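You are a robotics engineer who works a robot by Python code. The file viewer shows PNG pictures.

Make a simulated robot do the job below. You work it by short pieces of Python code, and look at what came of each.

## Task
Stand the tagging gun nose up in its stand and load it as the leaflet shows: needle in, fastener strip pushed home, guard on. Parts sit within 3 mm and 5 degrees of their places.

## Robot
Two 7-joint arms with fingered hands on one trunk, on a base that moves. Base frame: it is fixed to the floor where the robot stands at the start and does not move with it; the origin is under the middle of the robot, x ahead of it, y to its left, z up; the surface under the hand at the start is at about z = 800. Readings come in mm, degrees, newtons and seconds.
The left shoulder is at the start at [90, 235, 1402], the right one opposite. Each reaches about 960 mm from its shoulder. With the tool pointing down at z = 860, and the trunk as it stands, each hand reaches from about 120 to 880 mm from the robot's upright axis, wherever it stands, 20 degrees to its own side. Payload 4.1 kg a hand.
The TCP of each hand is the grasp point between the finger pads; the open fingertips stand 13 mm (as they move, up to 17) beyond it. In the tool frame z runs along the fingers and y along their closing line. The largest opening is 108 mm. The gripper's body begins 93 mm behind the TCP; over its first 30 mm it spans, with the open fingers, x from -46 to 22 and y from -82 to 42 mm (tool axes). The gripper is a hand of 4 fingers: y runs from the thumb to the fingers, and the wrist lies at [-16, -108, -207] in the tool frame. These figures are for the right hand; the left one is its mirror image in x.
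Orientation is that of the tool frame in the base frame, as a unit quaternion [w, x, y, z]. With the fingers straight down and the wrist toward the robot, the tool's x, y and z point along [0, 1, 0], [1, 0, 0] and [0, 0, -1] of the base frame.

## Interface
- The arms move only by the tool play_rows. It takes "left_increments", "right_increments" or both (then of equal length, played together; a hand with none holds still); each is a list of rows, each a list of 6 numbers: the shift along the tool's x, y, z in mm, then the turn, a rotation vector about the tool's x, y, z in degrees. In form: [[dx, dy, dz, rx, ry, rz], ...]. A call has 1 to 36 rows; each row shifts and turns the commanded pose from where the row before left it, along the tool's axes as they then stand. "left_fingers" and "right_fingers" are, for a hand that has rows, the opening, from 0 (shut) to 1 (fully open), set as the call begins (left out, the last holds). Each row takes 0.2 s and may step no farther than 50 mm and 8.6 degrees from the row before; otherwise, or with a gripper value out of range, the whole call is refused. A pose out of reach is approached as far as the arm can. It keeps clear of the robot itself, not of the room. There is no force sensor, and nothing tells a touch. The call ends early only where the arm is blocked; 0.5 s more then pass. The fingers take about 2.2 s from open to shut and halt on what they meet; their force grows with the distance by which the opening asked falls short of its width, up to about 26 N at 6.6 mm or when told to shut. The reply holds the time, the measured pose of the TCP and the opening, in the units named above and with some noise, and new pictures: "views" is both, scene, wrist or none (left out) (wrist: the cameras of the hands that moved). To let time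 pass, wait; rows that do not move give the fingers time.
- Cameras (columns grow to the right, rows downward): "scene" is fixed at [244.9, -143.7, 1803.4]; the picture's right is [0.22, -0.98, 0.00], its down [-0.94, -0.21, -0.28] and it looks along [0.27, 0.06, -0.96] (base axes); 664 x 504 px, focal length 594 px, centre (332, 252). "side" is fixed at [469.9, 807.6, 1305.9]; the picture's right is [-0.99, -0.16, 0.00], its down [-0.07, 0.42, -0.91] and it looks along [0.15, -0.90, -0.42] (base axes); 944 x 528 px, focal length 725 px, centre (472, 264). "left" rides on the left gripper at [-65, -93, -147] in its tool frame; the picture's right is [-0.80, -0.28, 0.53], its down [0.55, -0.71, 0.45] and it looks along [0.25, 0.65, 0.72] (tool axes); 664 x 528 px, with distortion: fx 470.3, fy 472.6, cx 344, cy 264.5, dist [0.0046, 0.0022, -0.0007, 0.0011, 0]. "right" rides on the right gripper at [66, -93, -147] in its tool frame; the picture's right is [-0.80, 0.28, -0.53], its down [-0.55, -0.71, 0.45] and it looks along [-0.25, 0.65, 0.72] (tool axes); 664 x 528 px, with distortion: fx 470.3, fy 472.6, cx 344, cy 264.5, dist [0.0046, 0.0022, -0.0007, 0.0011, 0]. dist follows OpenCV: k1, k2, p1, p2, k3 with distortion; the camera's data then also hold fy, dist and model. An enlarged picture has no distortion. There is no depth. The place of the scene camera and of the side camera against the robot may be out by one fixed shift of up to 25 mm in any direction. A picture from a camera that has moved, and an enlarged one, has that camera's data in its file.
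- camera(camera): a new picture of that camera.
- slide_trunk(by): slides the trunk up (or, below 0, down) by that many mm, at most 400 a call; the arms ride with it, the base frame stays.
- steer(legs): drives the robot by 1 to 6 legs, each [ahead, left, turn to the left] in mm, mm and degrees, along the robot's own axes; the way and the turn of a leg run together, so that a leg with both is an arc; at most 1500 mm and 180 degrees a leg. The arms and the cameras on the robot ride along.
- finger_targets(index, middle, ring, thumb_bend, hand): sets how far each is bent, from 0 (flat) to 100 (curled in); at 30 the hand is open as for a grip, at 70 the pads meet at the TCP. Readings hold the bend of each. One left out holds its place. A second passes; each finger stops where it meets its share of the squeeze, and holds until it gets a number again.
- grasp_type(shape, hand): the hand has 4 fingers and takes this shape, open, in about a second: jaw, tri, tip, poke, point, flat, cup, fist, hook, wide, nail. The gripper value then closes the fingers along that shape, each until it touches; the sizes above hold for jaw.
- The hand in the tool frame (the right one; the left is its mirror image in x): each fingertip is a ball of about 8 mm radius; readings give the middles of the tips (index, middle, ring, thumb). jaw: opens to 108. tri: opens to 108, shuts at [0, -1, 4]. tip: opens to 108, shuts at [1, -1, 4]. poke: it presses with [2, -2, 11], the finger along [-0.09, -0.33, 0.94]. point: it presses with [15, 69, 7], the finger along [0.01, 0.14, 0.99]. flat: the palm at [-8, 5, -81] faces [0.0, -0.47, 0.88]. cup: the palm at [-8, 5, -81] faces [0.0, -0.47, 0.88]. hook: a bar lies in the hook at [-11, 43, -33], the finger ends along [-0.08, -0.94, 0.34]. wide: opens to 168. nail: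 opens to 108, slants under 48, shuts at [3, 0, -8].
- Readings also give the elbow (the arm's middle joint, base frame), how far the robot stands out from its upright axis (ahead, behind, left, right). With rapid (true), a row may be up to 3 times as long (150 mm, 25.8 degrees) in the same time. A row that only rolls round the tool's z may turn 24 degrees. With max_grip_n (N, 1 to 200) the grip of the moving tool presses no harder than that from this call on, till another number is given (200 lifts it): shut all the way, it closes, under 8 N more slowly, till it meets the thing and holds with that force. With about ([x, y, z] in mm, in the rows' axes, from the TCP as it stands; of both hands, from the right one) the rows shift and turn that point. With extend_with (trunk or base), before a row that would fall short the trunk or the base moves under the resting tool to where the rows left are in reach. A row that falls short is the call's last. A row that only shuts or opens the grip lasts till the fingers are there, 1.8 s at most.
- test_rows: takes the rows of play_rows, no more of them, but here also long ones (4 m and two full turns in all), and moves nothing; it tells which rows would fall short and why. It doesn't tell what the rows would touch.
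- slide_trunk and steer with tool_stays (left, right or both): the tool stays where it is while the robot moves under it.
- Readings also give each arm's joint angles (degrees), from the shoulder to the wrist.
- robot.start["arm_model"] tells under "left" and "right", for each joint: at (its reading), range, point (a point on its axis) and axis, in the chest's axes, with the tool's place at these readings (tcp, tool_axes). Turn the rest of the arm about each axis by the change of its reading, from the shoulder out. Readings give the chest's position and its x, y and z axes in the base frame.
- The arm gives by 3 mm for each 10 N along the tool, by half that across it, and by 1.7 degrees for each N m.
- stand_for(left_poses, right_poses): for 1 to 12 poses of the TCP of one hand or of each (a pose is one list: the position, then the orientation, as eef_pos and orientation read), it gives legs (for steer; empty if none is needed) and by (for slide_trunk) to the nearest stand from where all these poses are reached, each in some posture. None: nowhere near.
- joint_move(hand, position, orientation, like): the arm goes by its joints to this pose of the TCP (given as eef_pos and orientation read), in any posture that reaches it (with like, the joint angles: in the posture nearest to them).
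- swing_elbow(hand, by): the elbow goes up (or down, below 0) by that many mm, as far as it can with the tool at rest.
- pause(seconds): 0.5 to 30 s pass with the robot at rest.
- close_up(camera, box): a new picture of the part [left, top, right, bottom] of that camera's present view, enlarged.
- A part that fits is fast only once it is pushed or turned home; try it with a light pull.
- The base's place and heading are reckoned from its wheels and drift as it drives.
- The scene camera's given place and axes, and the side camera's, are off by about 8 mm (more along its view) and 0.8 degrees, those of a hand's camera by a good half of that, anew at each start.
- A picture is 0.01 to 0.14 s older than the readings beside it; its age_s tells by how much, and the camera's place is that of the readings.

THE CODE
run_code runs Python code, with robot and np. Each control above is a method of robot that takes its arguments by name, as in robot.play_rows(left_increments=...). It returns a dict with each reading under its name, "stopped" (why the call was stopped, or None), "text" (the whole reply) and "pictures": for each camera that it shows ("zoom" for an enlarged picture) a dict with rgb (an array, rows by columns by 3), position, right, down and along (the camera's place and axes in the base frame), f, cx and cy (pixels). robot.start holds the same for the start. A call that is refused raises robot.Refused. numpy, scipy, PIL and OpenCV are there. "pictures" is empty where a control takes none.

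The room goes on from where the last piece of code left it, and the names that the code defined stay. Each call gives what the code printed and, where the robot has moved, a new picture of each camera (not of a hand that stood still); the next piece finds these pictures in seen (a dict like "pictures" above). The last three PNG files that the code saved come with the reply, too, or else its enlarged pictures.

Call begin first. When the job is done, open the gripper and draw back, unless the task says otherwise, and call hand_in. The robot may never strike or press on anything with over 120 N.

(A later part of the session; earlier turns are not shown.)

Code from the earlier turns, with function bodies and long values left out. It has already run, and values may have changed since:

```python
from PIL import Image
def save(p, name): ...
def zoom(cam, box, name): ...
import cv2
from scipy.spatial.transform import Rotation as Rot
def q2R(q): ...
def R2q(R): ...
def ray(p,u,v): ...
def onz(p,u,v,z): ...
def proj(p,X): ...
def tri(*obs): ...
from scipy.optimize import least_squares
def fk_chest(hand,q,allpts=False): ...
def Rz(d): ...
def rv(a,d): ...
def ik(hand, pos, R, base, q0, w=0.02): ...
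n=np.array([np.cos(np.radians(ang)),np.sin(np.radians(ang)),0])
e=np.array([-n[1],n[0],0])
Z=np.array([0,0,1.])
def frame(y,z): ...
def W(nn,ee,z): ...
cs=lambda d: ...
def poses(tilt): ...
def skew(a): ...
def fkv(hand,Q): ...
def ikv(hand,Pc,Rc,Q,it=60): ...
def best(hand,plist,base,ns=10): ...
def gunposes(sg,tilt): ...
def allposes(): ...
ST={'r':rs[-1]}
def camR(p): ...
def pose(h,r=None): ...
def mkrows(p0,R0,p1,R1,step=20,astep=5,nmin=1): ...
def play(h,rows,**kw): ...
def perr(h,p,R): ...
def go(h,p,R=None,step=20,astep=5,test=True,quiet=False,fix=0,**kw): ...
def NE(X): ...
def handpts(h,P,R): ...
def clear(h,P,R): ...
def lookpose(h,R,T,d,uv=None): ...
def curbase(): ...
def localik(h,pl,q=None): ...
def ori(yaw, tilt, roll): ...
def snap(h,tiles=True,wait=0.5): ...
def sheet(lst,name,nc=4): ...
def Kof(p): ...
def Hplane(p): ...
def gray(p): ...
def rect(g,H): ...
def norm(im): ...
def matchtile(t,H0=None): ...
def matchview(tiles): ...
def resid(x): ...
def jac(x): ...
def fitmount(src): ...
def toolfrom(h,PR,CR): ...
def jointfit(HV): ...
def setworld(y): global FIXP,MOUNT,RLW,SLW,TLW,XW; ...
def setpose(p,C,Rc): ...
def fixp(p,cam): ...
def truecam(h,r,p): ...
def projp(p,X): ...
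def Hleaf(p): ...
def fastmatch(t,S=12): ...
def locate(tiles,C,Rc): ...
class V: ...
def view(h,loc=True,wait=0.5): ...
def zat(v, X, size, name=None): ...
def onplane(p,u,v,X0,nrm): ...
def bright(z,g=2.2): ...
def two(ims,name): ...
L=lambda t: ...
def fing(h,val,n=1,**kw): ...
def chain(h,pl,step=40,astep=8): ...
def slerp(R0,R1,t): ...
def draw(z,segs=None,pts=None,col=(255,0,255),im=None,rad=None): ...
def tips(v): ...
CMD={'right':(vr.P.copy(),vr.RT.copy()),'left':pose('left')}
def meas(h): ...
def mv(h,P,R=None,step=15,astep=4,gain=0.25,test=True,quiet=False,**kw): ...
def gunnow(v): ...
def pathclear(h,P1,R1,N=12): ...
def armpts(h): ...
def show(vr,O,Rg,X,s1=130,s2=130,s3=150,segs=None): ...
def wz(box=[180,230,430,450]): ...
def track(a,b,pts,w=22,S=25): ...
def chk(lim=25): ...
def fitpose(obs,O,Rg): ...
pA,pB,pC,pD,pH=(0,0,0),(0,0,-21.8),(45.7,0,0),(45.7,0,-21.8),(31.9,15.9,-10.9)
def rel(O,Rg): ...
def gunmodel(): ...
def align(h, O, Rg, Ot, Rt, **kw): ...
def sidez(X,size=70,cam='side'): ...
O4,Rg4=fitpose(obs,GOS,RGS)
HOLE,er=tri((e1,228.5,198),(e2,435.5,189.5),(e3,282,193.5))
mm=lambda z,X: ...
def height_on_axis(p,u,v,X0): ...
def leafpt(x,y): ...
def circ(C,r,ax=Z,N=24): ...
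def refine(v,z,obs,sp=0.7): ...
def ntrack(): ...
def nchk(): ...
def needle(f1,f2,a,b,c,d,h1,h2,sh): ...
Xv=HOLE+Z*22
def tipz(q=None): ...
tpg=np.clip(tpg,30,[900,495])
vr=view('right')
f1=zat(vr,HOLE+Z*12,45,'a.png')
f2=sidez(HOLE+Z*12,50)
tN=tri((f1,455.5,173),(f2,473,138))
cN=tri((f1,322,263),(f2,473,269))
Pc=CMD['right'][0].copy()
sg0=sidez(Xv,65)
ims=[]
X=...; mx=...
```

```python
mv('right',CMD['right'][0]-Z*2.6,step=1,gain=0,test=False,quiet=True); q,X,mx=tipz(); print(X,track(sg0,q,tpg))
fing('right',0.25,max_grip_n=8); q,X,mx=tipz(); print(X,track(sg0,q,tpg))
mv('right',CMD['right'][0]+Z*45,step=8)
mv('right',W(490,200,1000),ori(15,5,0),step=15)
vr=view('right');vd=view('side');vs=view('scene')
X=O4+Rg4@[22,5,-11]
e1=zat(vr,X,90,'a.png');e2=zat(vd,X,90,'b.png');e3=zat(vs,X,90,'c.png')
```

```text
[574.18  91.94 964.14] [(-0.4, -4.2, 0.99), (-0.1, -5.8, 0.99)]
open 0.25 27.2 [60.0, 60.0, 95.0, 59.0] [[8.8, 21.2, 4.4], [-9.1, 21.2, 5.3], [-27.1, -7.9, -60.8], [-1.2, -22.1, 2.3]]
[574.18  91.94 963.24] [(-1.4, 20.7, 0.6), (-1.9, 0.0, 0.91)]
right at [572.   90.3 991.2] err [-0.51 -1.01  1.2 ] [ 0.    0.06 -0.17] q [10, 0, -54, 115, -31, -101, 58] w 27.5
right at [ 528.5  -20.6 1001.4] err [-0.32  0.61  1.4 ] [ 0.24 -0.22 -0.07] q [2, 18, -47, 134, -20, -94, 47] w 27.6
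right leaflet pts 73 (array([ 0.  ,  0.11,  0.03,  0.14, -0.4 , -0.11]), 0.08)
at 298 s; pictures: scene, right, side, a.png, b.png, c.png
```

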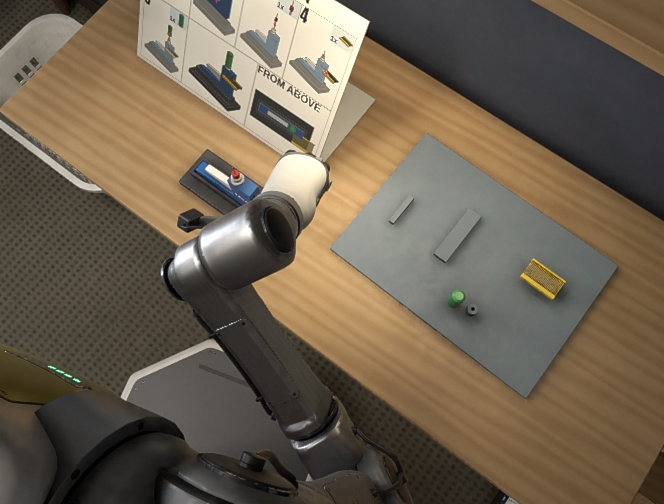

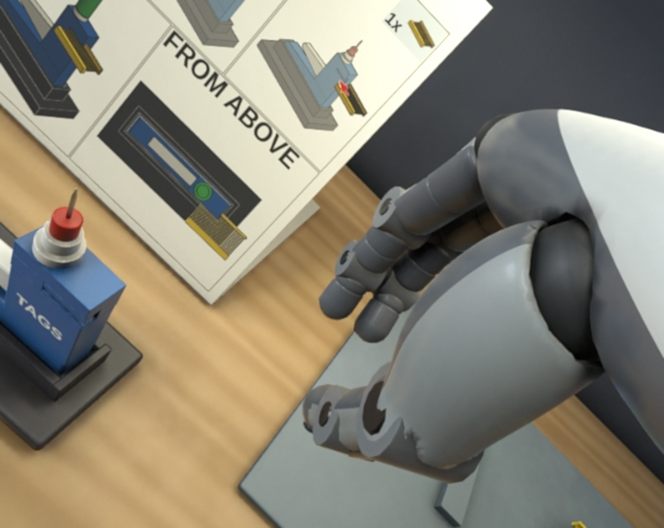

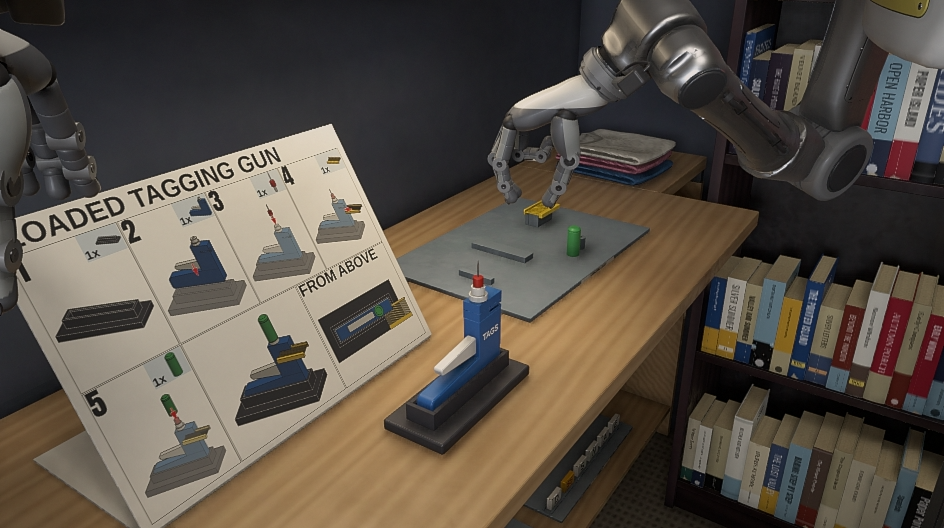

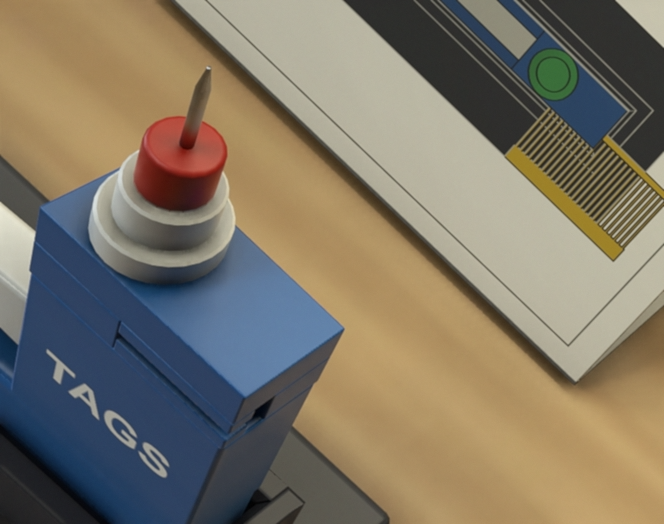

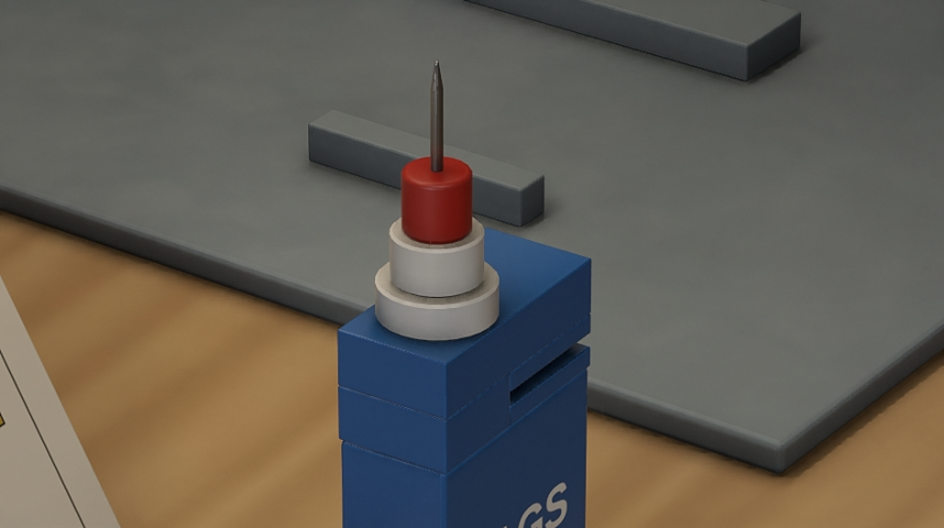

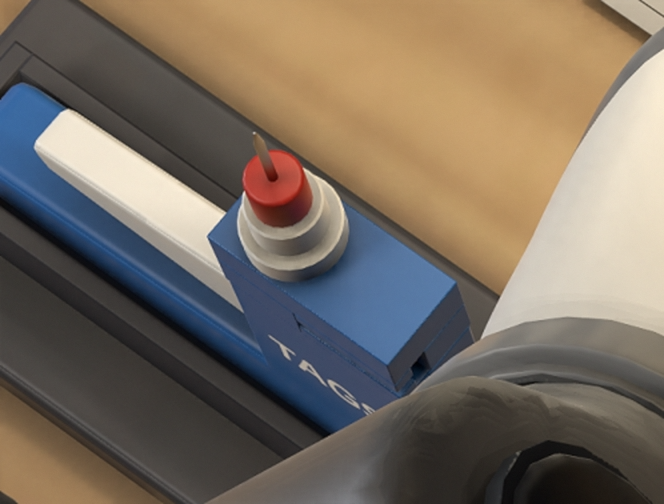

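```python
obs=[(pA,e1,243,398),(pA,e2,591,259),(pA,e3,388,364),(pB,e1,344,329),(pB,e3,456,281),(pC,e1,40,207),(pC,e2,446,364),(pC,e3,208,236),(pD,e2,338,329)]
O5,Rg5=fitpose(obs,O4,Rg4);rel(O5,Rg5);print(O5-O4)
R=ori(62,35,0);P=lookpose('right',R,O5+Rg5@[0,-15,-7],250,(200,330));print(NE(P),clear('right',P,R),pathclear('right',P,R),NE(P+R@MOUNT['right'][0]))
mv('right',P+Z*30,slerp(CMD['right'][1],R,0.6),step=15)
mv('right',P,R,step=15)
vr=view('right')
m1=zat(vr,O5+Rg5@[0,-15,-9],40); Image.fromarray(bright(m1,1.6)).save('a.png')
Xs=np.array([541,-416,834.])
t1=sidez(Xs,60);save(t1,'b.png');t2=sidez(Xs,80,'scene');save(t2,'c.png')
```

```text
fit res mm [0.3  0.06 0.32 0.2  0.15 0.19 0.18 0.34 0.23]
rot err (n,e,z) deg [ 0.07 -0.22 -0.05]
  bottom [  0.5  -67.35 -21.04]
  bottom [  0.62  67.15 -20.87]
[ 0.41  0.34 -0.1 ]
[490.18 214.72 957.84] (np.float64(120.27787381860995), np.float64(102.85826986181564)) [106.51 102.86] [ 360.04  107.72 1022.17]
right at [536.1  -8.8 988.3] err [ 1.02 -0.91  0.46] [ 0.08 -0.31  0.15] q [-5, 36, -47, 132, -13, -48, 41] w 27.6
right at [534.9  -7.3 959. ] err [-0.18  0.59  1.16] [ 0.1  -0.08  0.13] q [-6, 44, -47, 121, -10, -13, 35] w 27.6
right leaflet pts 76 (array([-0.01, -0.01,  0.16, -0.31, -0.26, -0.84]), 0.07)
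at 302 s; pictures: scene, right, side, a.png, b.png, c.png
```

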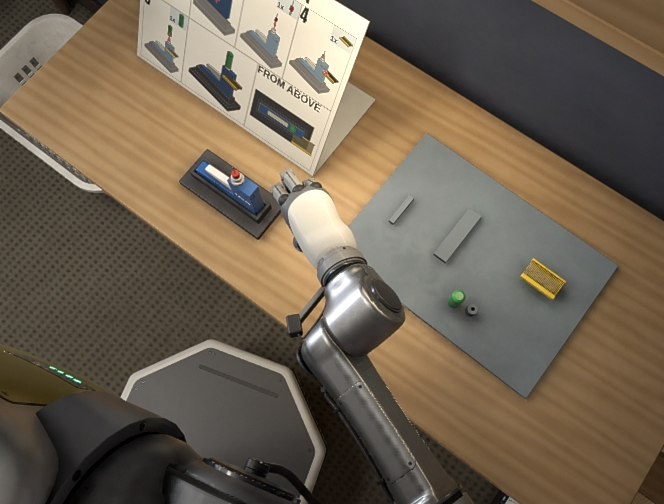

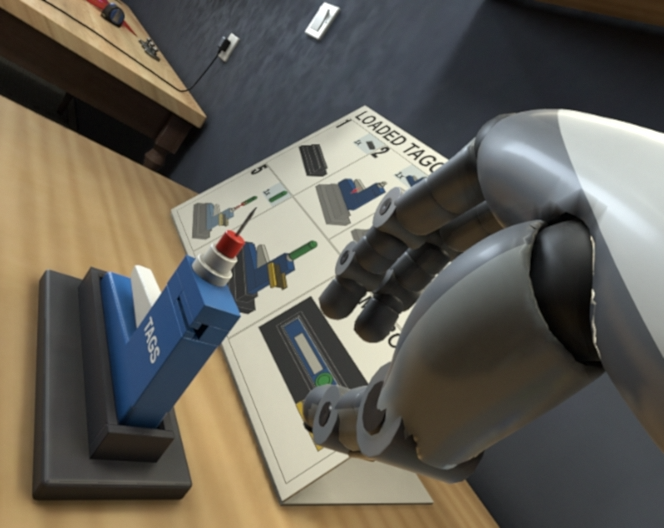

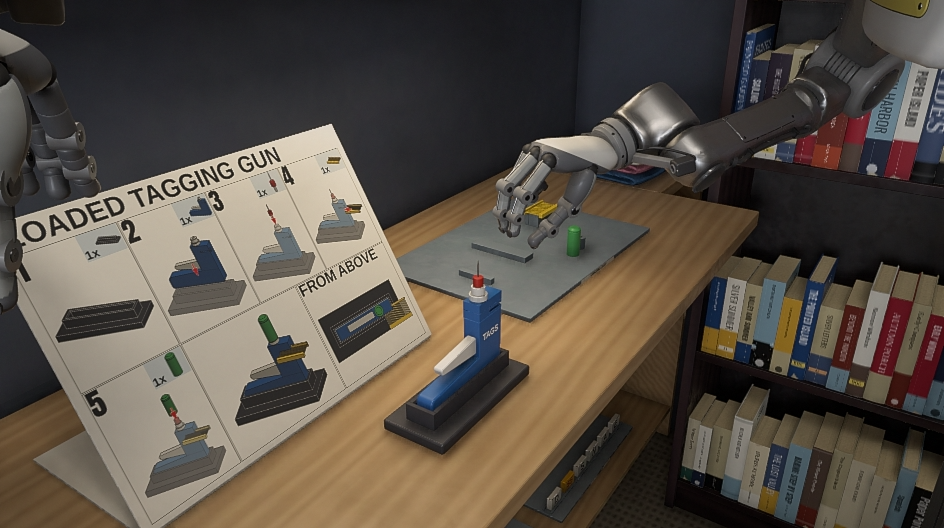

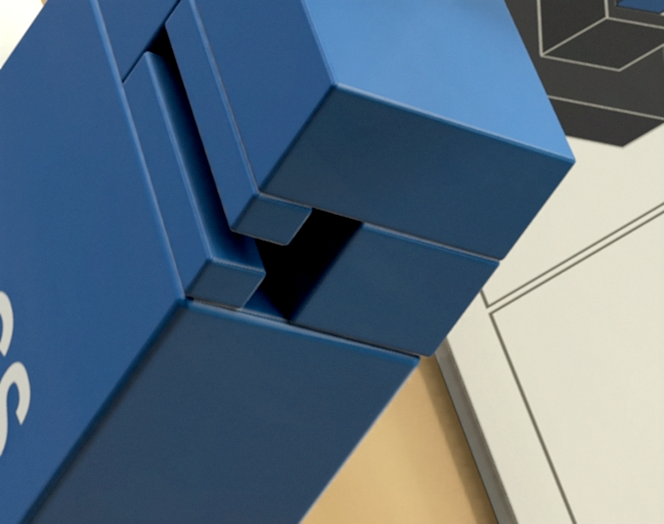

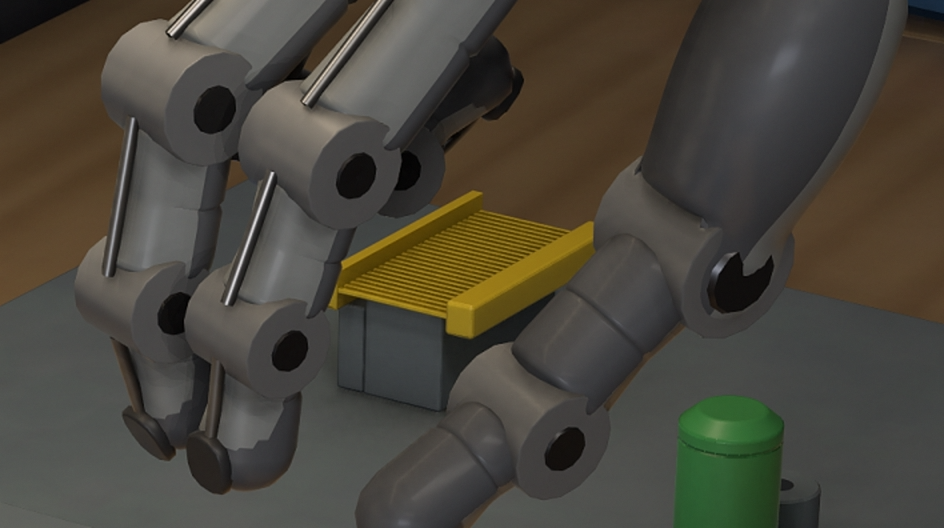

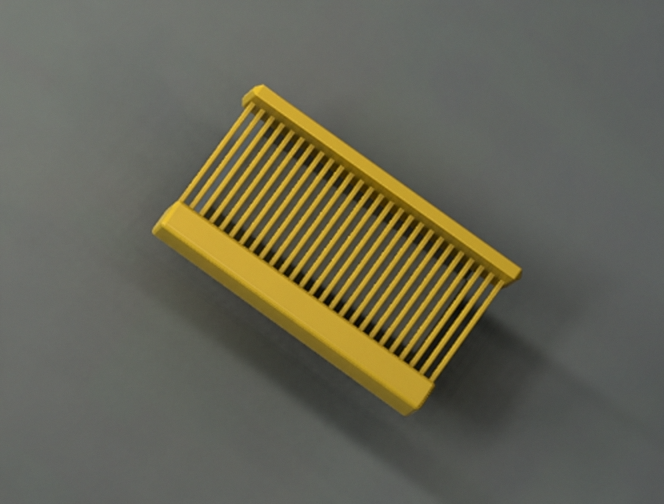

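```python
for nm,uv in [('A',(333,83)),('B',(576,161)),('top lip outer',(258,191)),('chan top near',(313,209)),('chan top far',(362,223)),('chan bot far',(290,321)),('chan bot near',(243,308)),('slit top in',(289,245)),('slit top out',(230,228)),('slit bot in',(266,274)),('slit bot out',(209,258)),('bot lip outer',(186,296)),('far bot',(430,356)),('far top',(501,263))]:
    print(nm,(onplane(m1,*uv,O5,Rg5[:,0])-O5)@Rg5)
print('slit end',[(onplane(m1,*uv,O5,Rg5[:,2])-O5)@Rg5 for uv in[(147,52),(166,24)]])
R=ori(45,25,0);P=lookpose('right',R,Xs,270,(190,300));print(NE(P),clear('right',P,R),NE(P+R@MOUNT['right'][0]))
mv('right',W(580,-40,990),ori(55,30,0),step=20)
mv('right',P,R,step=20)
vr=view('right',loc=False)
u1=zat(vr,Xs,85,'a.png');t1=sidez(Xs,60);save(t1,'b.png')
```

```text
A [ 0.   -0.12  0.09]
B [  0.    -0.25 -21.82]
top lip outer [  0.   -10.72  -0.03]
chan top near [  0.   -10.93  -4.83]
chan top far [ -0.   -10.94  -9.11]
chan bot far [  0.   -21.1   -9.02]
chan bot near [ -0.   -21.01  -4.9 ]
slit top in [ -0.   -14.54  -4.96]
slit top out [ -0.   -14.46   0.09]
slit bot in [ -0.   -17.55  -4.8 ]
slit bot out [  0.   -17.47   0.07]
bot lip outer [ -0.   -21.23  -0.22]
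far bot [  0.   -21.05 -21.66]
far top [ -0.   -11.   -21.84]
slit end [array([ 25.45, -17.37,   0.  ]), array([ 25.49, -14.43,   0.  ])]
[ 651.6  -245.7   905.26] (np.float64(436.45238699633376), np.float64(59.80570850696847)) [ 505.43 -300.41  995.63]
right at [ 511.  -276.9  988.9] err [-0.19  0.02 -1.1 ] [ 0.08  0.03 -0.08] q [-18, 71, -27, 113, 6, 11, 42] w 27.6
right at [ 489.2 -493.7  903.5] err [-1.84  0.09 -1.76] [ 0.11  0.12 -0.03] q [-8, 72, -38, 74, 12, 35, 45] w 27.6
at 310 s; pictures: scene, right, side, a.png, b.png
```

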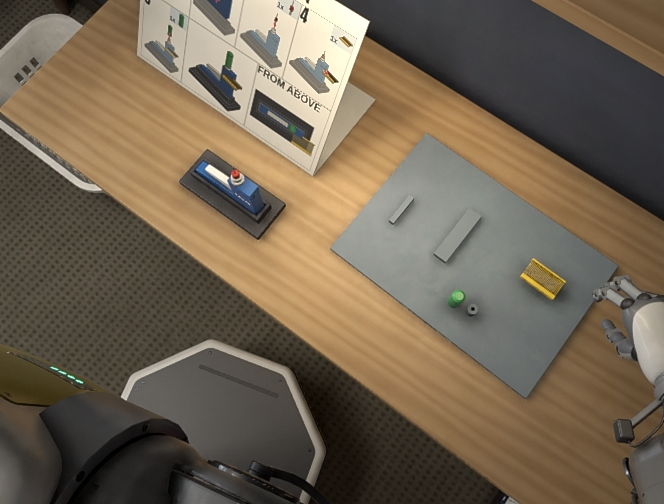

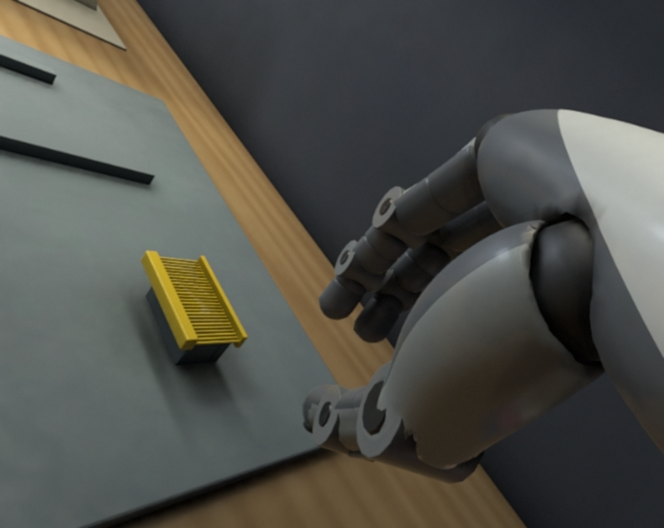

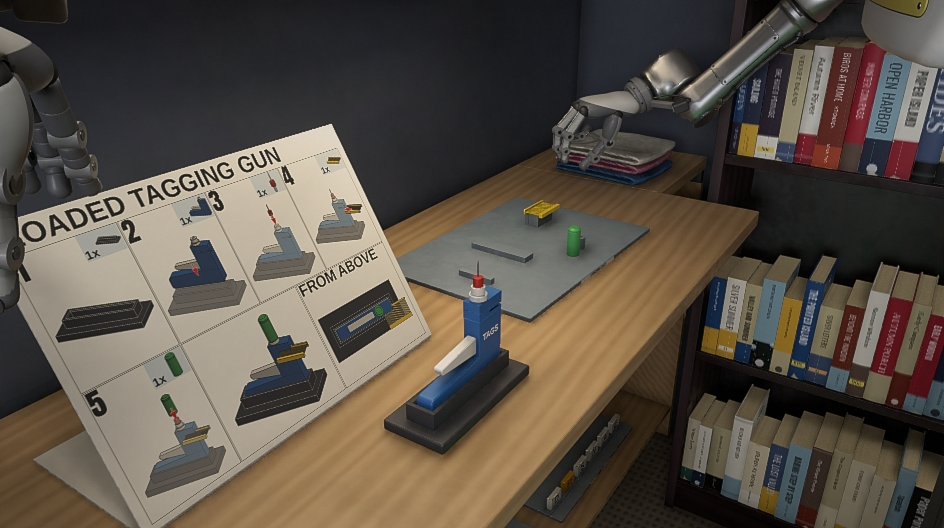

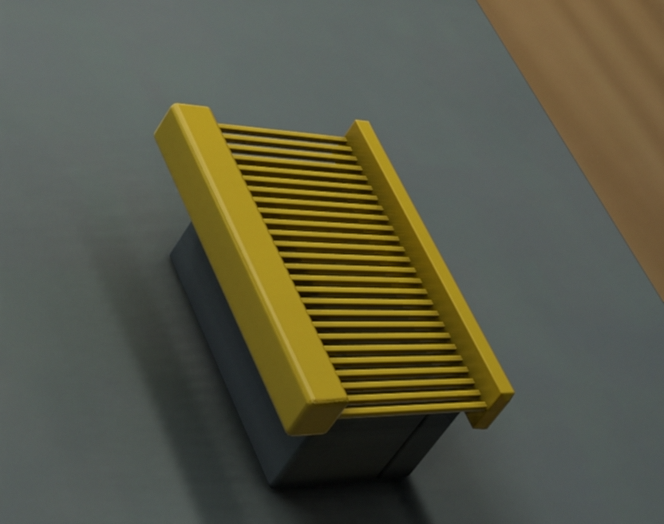

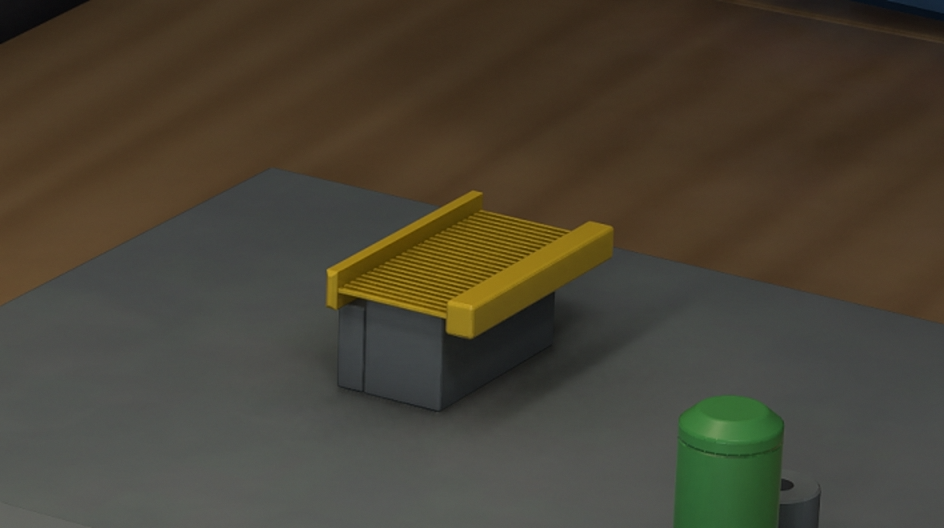

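```python
# strip frame: x along its length (0 at the leading end, negative toward the tail), y across (0 = middle of the thin rail, negative toward the thick rail), z up (0 = filaments)
def sp(d,part,end,side,top):
    L,wT,hT,y0,wR,hR=d
    x=0 if end=='l' else -L
    if part=='T': return np.array([x,wT/2*(1 if side=='o' else -1),hT/2*(1 if top else -1)])
    return np.array([x,y0+wR/2*(-1 if side=='o' else 1),hR/2*(1 if top else -1)])
so=[('u','T','l','i',1,357,120),('u','T','l','o',1,369,121),('u','T','t','i',1,500,393),('u','T','t','o',1,514,393),('u','T','t','i',0,472,428),('u','T','t','o',0,486,429),
('u','R','l','o',1,173,103),('u','R','l','i',1,209,106),('u','R','l','o',0,154,135),('u','R','t','o',1,309,402),('u','R','t','i',1,348,402),('u','R','t','o',0,288,435),('u','R','t','i',0,326,434),
('d','T','t','o',1,473,191),('d','T','t','i',1,482,193),('d','T','l','o',1,327,270),('d','T','l','i',1,336,272),('d','T','l','i',0,336,310),('d','R','l','i',1,447,302),('d','R','l','o',1,471,309),('d','R','l','o',0,471,338),('d','R','l','i',0,447,332),('d','R','t','i',1,590,222),('d','R','t','o',1,613,227),('d','R','t','o',0,613,254),
('s','T','l','o',1,263,85),('s','T','t','o',1,522,272),('s','T','t','i',1,514,282),('s','R','l','i',1,180,202),('s','R','l','o',1,163,222),('s','R','t','i',1,436,385),('s','R','t','o',1,420,405)]
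RS0=np.stack([e,n,Z],1)  # left-handed on purpose, as the gun's frame
def f(y):
    R=Rot.from_rotvec(np.radians(y[:3])).as_matrix()@RS0; cams={'u':setpose(u1,vr.C+y[12:15],vr.R),'d':t1,'s':t2};out=[]
    for c,pa_,en,si,tp_,u,v in so:
        X=y[3:6]+R@sp(y[6:12],pa_,en,si,tp_); out.append((projp(cams[c],X)[0]-[u,v])*mm(cams[c],X))
    return np.r_[np.concatenate(out),y[12:15]*0.2]
s=least_squares(f,np.r_[0,0,0,570,-396,833.5,62,3,9,-32,7,7,0,0,0]);print(s.x,np.abs(s.fun).max(),s.fun.std())
print(np.round(np.linalg.norm(s.fun[:-3].reshape(-1,2),axis=1),2))
STO=s.x[3:6];STR=Rot.from_rotvec(np.radians(s.x[:3])).as_matrix()@RS0;SD=s.x[6:12]
u2=zat(vr,STO,25);u2b=sidez(STO,20);two([bright(u2,1.3),bright(u2b,1.3)[:,250:700]],'a.png')
```

```text
[   0.06    0.42   -2.14  570.58 -396.74  833.42   61.57    2.55    8.89  -32.45    6.04    6.92    1.2    -0.05   -0.49] 0.789869210688567 0.22367379665212234
[0.25 0.33 0.22 0.11 0.06 0.33 0.12 0.2  0.38 0.5  0.09 0.1  0.25 0.09 0.23 0.17 0.34 0.17 0.11 0.18 0.25 0.21 0.14 0.17 0.39 0.39 0.58 0.66 0.49
 0.07 0.21 0.79]
at 310 s; pictures: a.png
```

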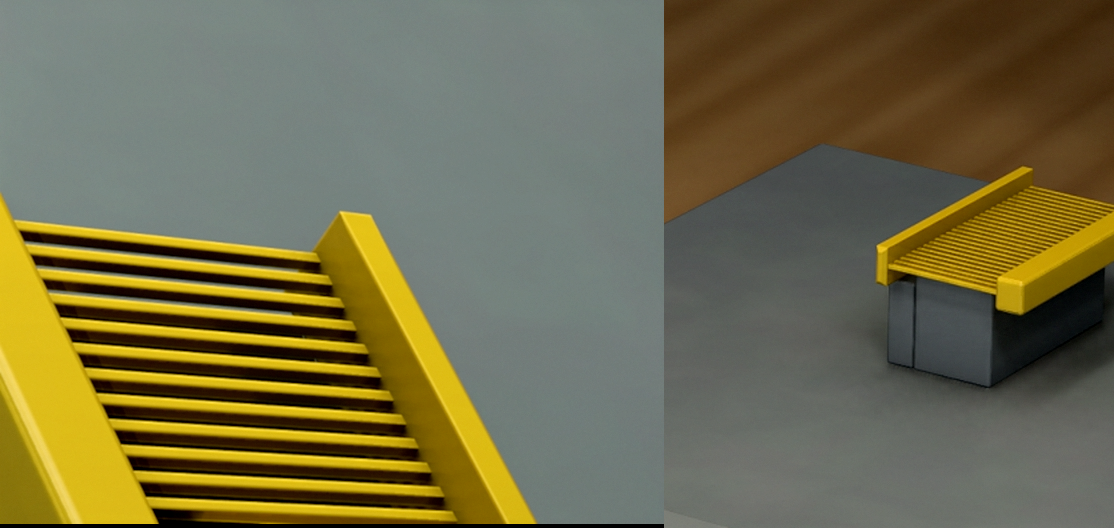

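```python
sx=STR[:,0].copy();sx[2]=0;sx/=np.linalg.norm(sx);sy=np.array([sx[1],-sx[0],0]);STR=np.stack([sx,sy,Z],1)
SD=np.array([61.8,2.8,9.0,-32.45,6.5,7.3])
def stripmodel(d=SD):
    E=[]
    for part in 'TR':
        for en in 'lt':
            c=[sp(d,part,en,'o',1),sp(d,part,en,'i',1),sp(d,part,en,'i',0),sp(d,part,en,'o',0)]
            E+=[(c[i],c[(i+1)%4]) for i in range(4)]
        E+=[(sp(d,part,'l',si,tp_),sp(d,part,'t',si,tp_)) for si in 'io' for tp_ in(0,1)]
    return np.array(E)
SM=stripmodel()
Rs=rv(sx,-1.7)@frame(sy,-Z); print(Rs[:,1])
Ps=STO+STR@[-47.0,-17.1,0]-Rs@[0,0,3.6]
mv('right',W(650,-200,960),slerp(CMD['right'][1],Rs,0.6),step=15)
fing('right',0.5)
mv('right',Ps+Z*80,Rs,step=15)
mv('right',Ps+Z*25,Rs,step=12)
vr=view('right',loc=False);_=show(vr,None,None,STO+STR@[-35,-17,8],100,90,150,segs=STO+SM@STR.T);print(vr.P-CMD['right'][0])
```

```text
[ 0.89 -0.45  0.03]
right at [ 508.6 -449.8  959.3] err [ 0.06  1.74 -0.7 ] [-0.04 -0.04 -0.11] q [-19, 74, -20, 107, 15, -18, 60] w 27.6
open 0.5 51.9 [50.0, 50.0, 95.0, 53.0] [[8.6, 33.9, 3.2], [-9.2, 33.7, 5.4], [-27.1, -7.9, -60.8], [-2.8, -35.2, 2.2]]
right at [ 534. -431.  917.] err [-0.13  0.04 -0.02] [ 0.19 -0.18  0.14] q [-6, 66, -29, 107, 16, -46, 69] w 52.0
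right at [ 533.8 -431.6  862.6] err [-0.33 -0.56  0.58] [ 0.03 -0.14  0.14] q [-5, 60, -30, 99, 11, -42, 67] w 52.0
[0.62 0.11 0.72]
at 316 s; pictures: scene, right, side, a.png, b.png, c.png
```

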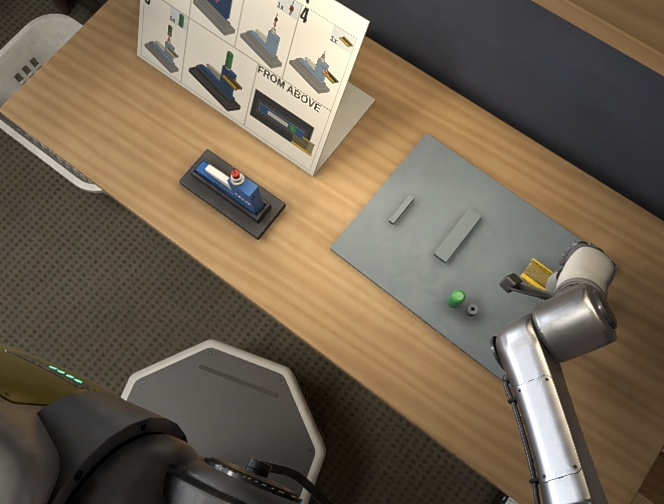

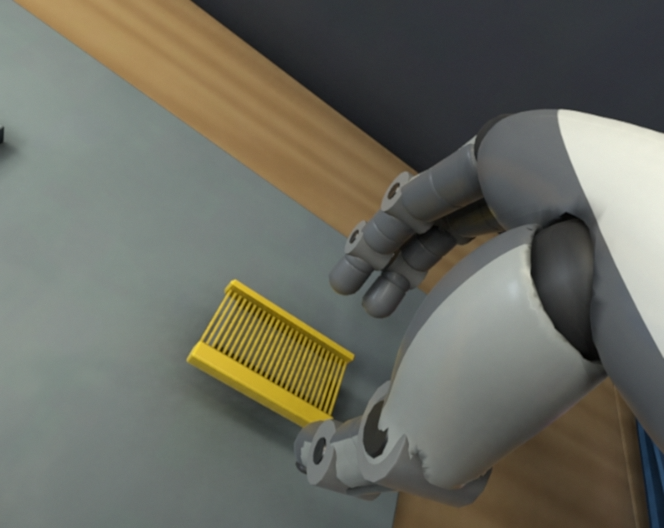

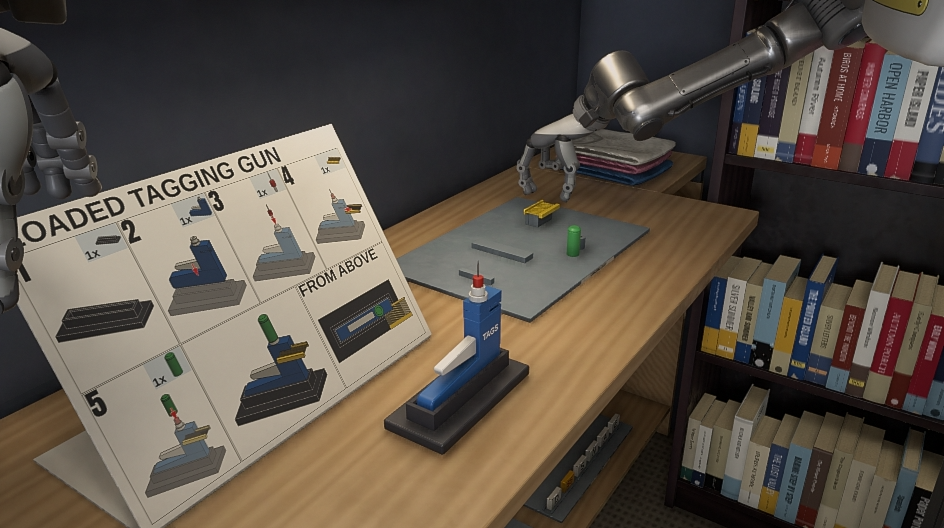

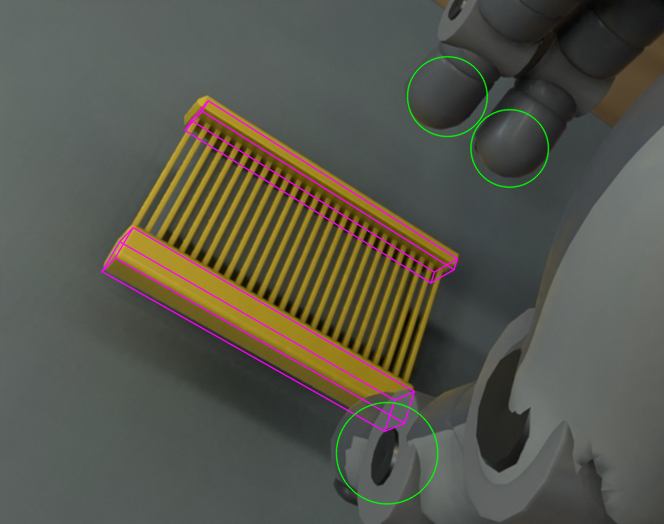

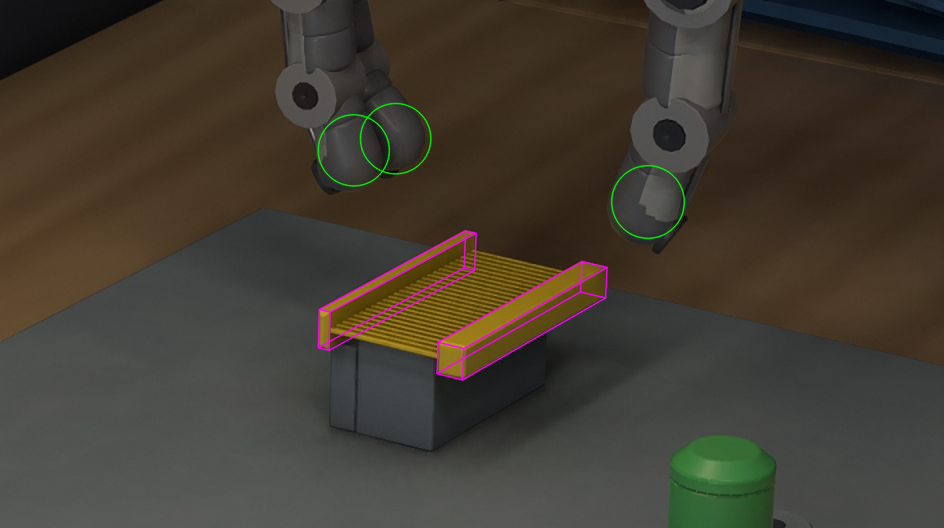

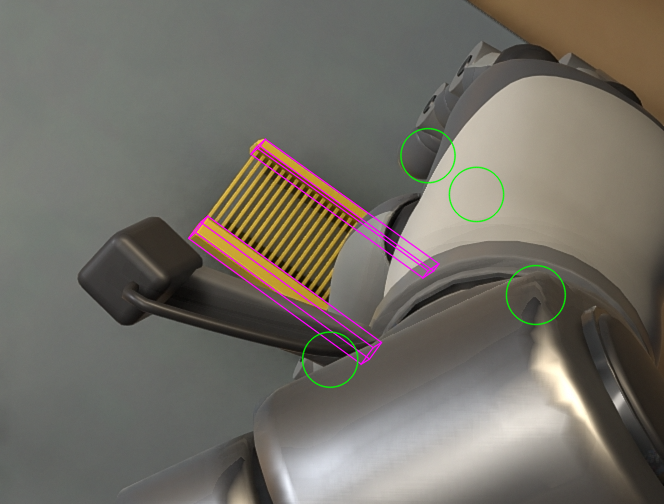

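```python
mv('right',Ps,Rs,step=6)
fing('right',0.41)
vr=view('right',loc=False);_=show(vr,None,None,STO+STR@[-35,-17,3],90,70,150,segs=STO+SM@STR.T);print(vr.P-Ps,(tips(vr)-STO)@STR)
```

```text
right at [ 535.1 -429.9  836.7] err [ 0.97  1.14 -0.32] [ 0.25 -0.27  0.24] q [-4, 56, -31, 95, 9, -39, 66] w 52.0
open 0.41 44.4 [53.0, 54.0, 95.0, 54.0] [[9.7, 30.0, 4.0], [-8.5, 29.8, 3.8], [-26.3, -8.6, -60.1], [-2.1, -29.3, 2.9]]
[ 0.85  1.13 -0.02] [[-35.81  13.13   0.56]
 [-54.01  12.98   0.67]
 [-72.79 -26.43  62.99]
 [-48.69 -46.54  -0.16]]
at 319 s; pictures: scene, right, side, a.png, b.png, c.png
```

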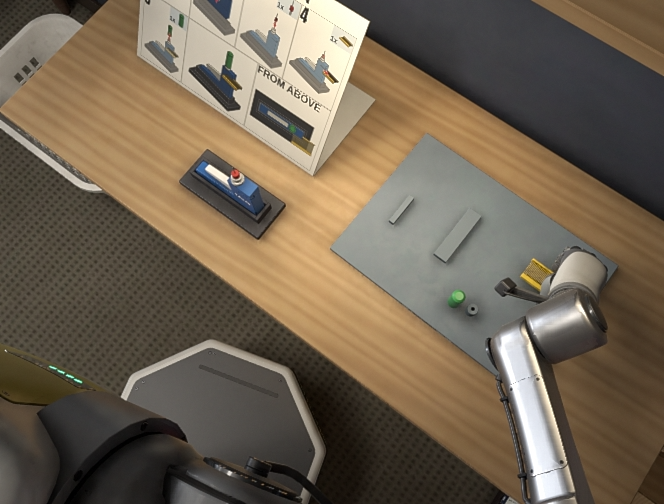

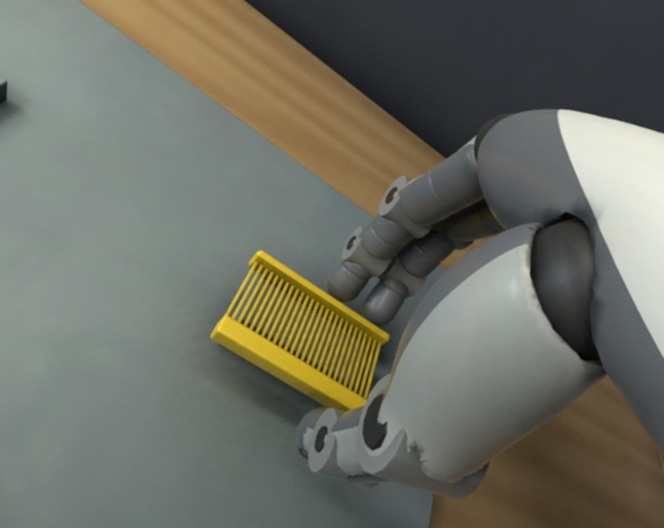

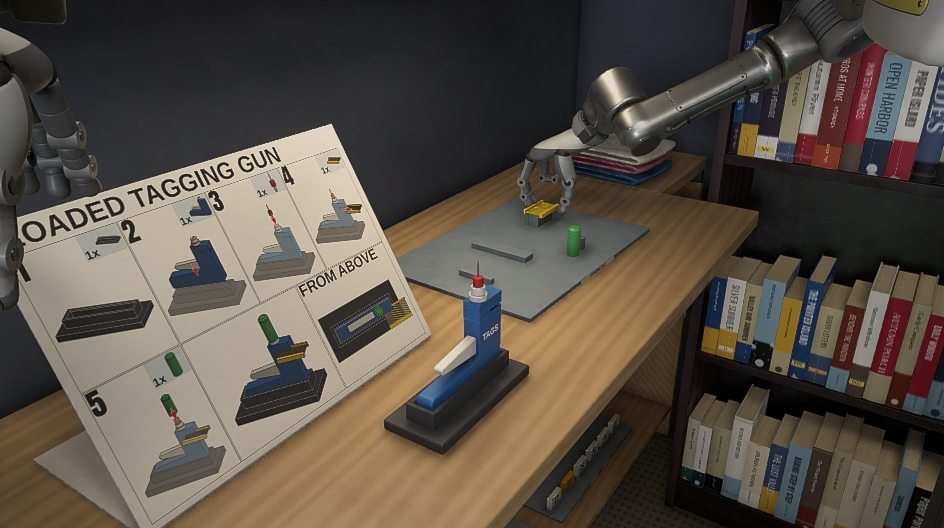

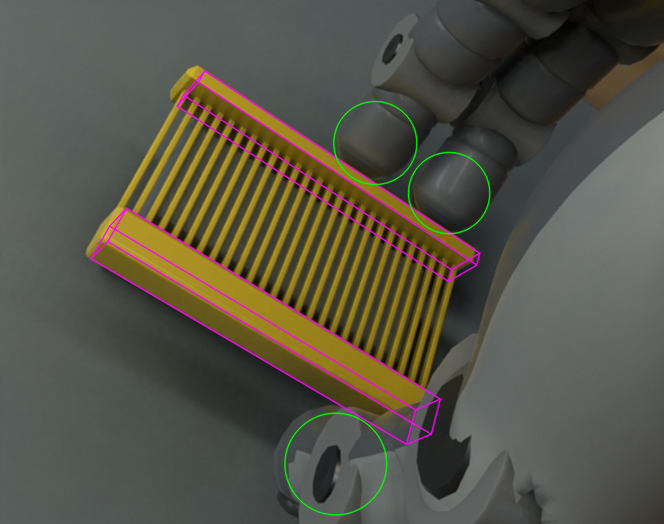

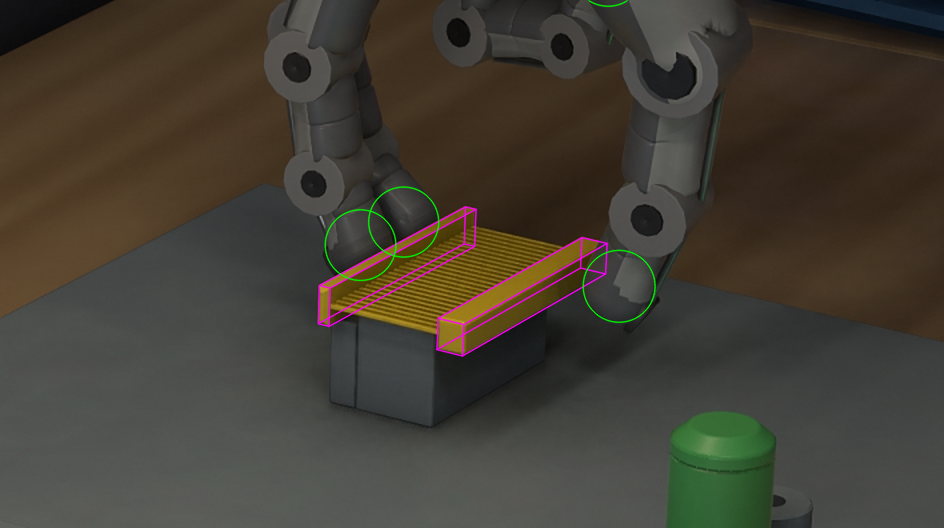

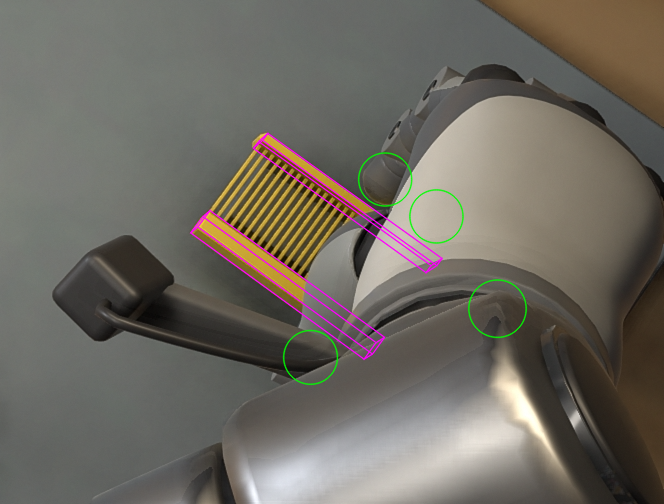

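```python
mv('right',CMD['right'][0]-sx*1.0-Z*0.5,step=2,gain=0,test=False)
fing('right',0.0,max_grip_n=5)
ST['r']=robot.pause(seconds=1.0);print(ST['r']['right_grip_width'],ST['r']['right_fingertips'])
vr=view('right',loc=False);_=show(vr,None,None,STO+STR@[-35,-17,3],90,70,150,segs=STO+SM@STR.T);print(vr.P-Ps,(tips(vr)-STO)@STR)
SinT=(vr.RT.T@(STO-vr.P),vr.RT.T@STR)
```

```text
right at [ 534.5 -433.3  835.2] err [ 0.58 -1.65 -1.24] [ 0.29 -0.15  0.08] q [-4, 56, -31, 95, 9, -39, 66] w 44.7
open 0.0 35.0 [58.0, 58.0, 98.0, 57.0] [[8.5, 22.9, 3.7], [-8.9, 23.6, 3.9], [-26.7, -8.4, -64.4], [-1.9, -26.2, 2.5]]
33.5 [[8.5, 22.9, 3.7], [-8.9, 23.6, 3.9], [-26.3, -5.5, -69.0], [-1.9, -26.2, 2.5]]
[ 0.5  -1.55 -1.01] [[-39.58   6.91  -0.35]
 [-56.97   7.67  -0.6 ]
 [-74.75 -23.64  71.28]
 [-50.13 -42.17  -0.73]]
at 322 s; pictures: scene, right, side, a.png, b.png, c.png
```

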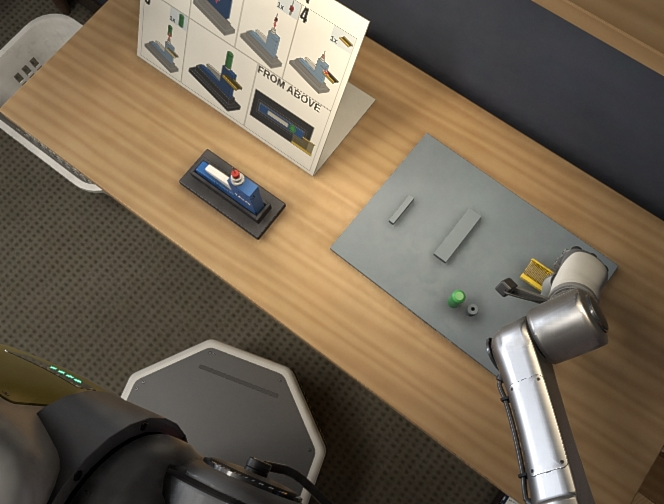

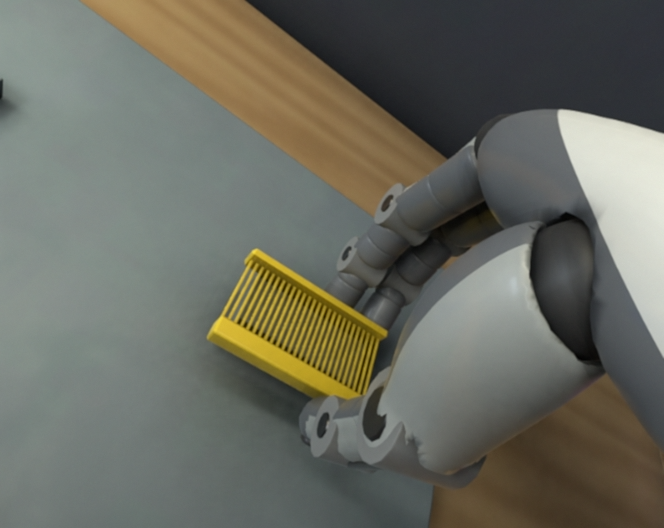

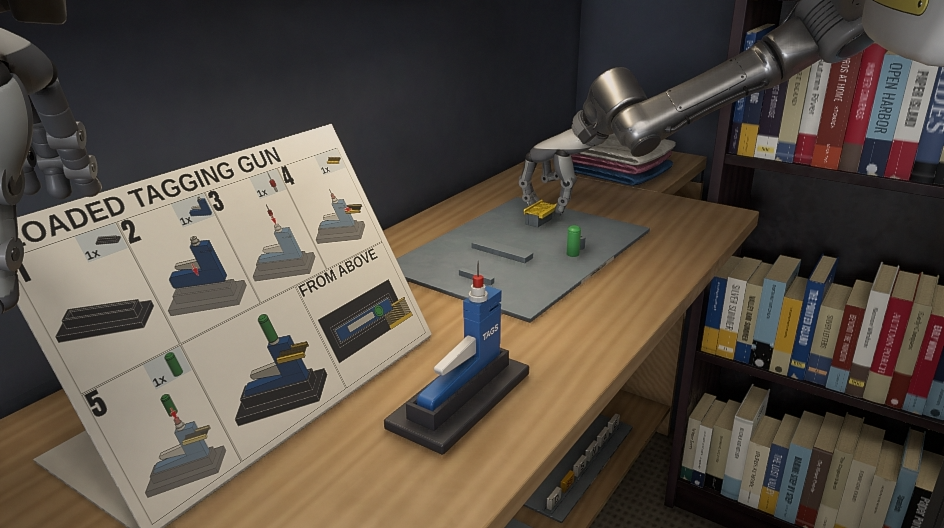

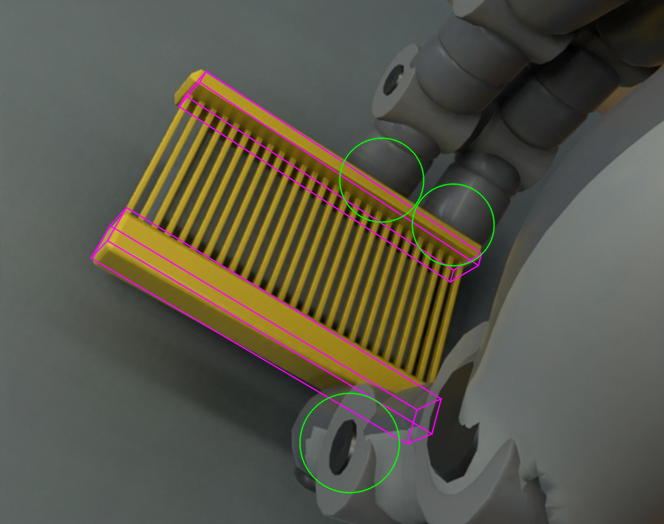

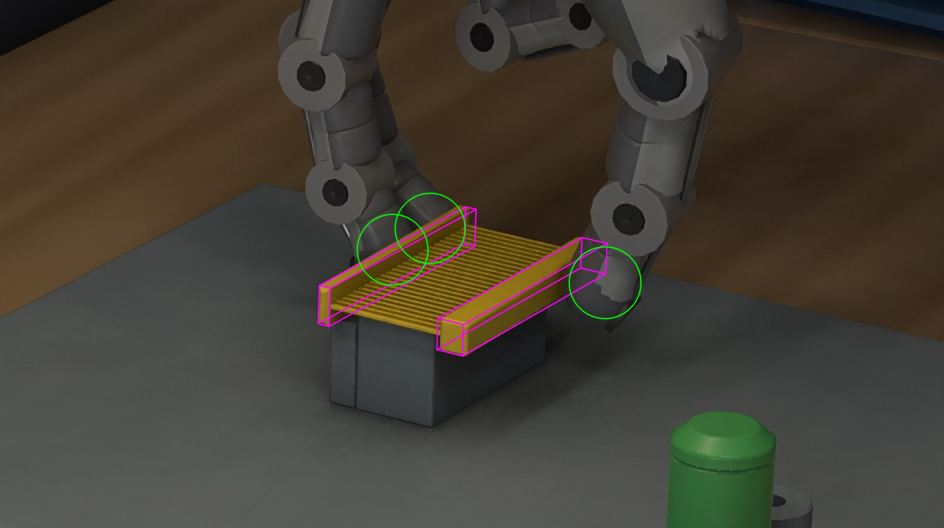

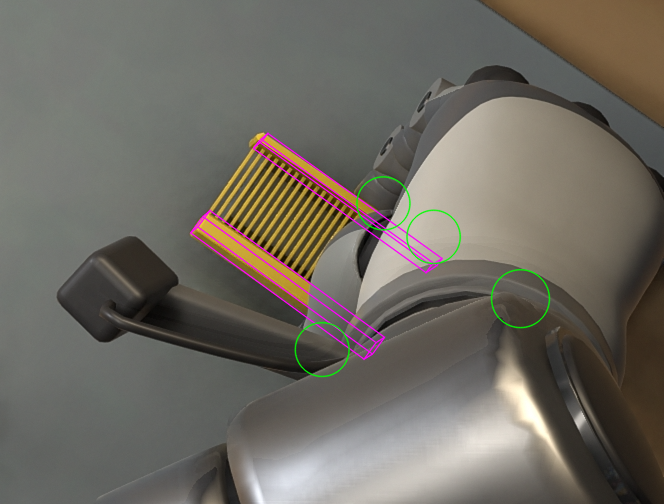

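```python
sb=[190,230,410,405]
def sz(): return robot.close_up(camera='right',box=sb)['pictures']['zoom']
def ycorners(q):
    g=q['rgb'].astype(float); m=((g[...,0]+g[...,1])/2-g[...,2])/(g.sum(2)/3+10)
    msk=(m>0.85)&(g[...,1]>0.68*g[...,0]); msk=cv2.morphologyEx(msk.astype(np.uint8),cv2.MORPH_OPEN,np.ones((3,3),np.uint8))
    return msk
s0=sz(); tps0=projp(setpose(s0,vr.C,vr.R),STO+np.array([[-1,0,3],[-1,-33,0],[-60,0,3]])@STR.T); print(tps0)
def schk(lim=30):
    t=track(s0,sz(),tps0,w=18,S=35); r=ST['r']; print('  chk',r['t'],r['right_grip_width'],t)
    if r['right_grip_width']<25 or max(np.hypot(x[0],x[1]) for x in t if x[2]>0.6)>lim: raise RuntimeError('strip moves in grip')
mv('right',CMD['right'][0]+Z*3,step=1.5,gain=0,test=False);schk()
for i in range(4): ST['r']=robot.pause(seconds=1.2);schk()
two([s0['rgb'],sz()['rgb']],'a.png')
```

```text
[[207.42  76.02]
 [ 79.43 292.83]
 [576.04 318.62]]
right at [ 534.7 -431.7  839.1] err [ 0.78 -0.05 -0.34] [ 0.13 -0.11  0.08] q [-4, 57, -31, 95, 10, -40, 66] w 33.5
  chk 322.7 33.5 [(0.9, -0.2, 0.99), (0.2, 0.1, 1.0), (-0.3, 0.2, 0.99)]
  chk 323.9 33.5 [(0.8, -0.2, 0.99), (0.1, 0.1, 1.0), (-0.3, 0.2, 0.99)]
  chk 325.1 34.2 [(-5.2, 2.3, 1.0), (-2.1, 1.9, 1.0), (-1.9, -2.0, 0.99)]
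  chk 326.3 32.9 [(-5.5, 2.5, 0.99), (-2.9, 3.3, 1.0), (-2.1, -2.1, 0.99)]
  chk 327.5 32.9 [(-5.5, 2.5, 0.99), (-2.9, 3.3, 1.0), (-2.1, -2.1, 0.99)]
at 328 s; pictures: scene, right, side, a.png
```

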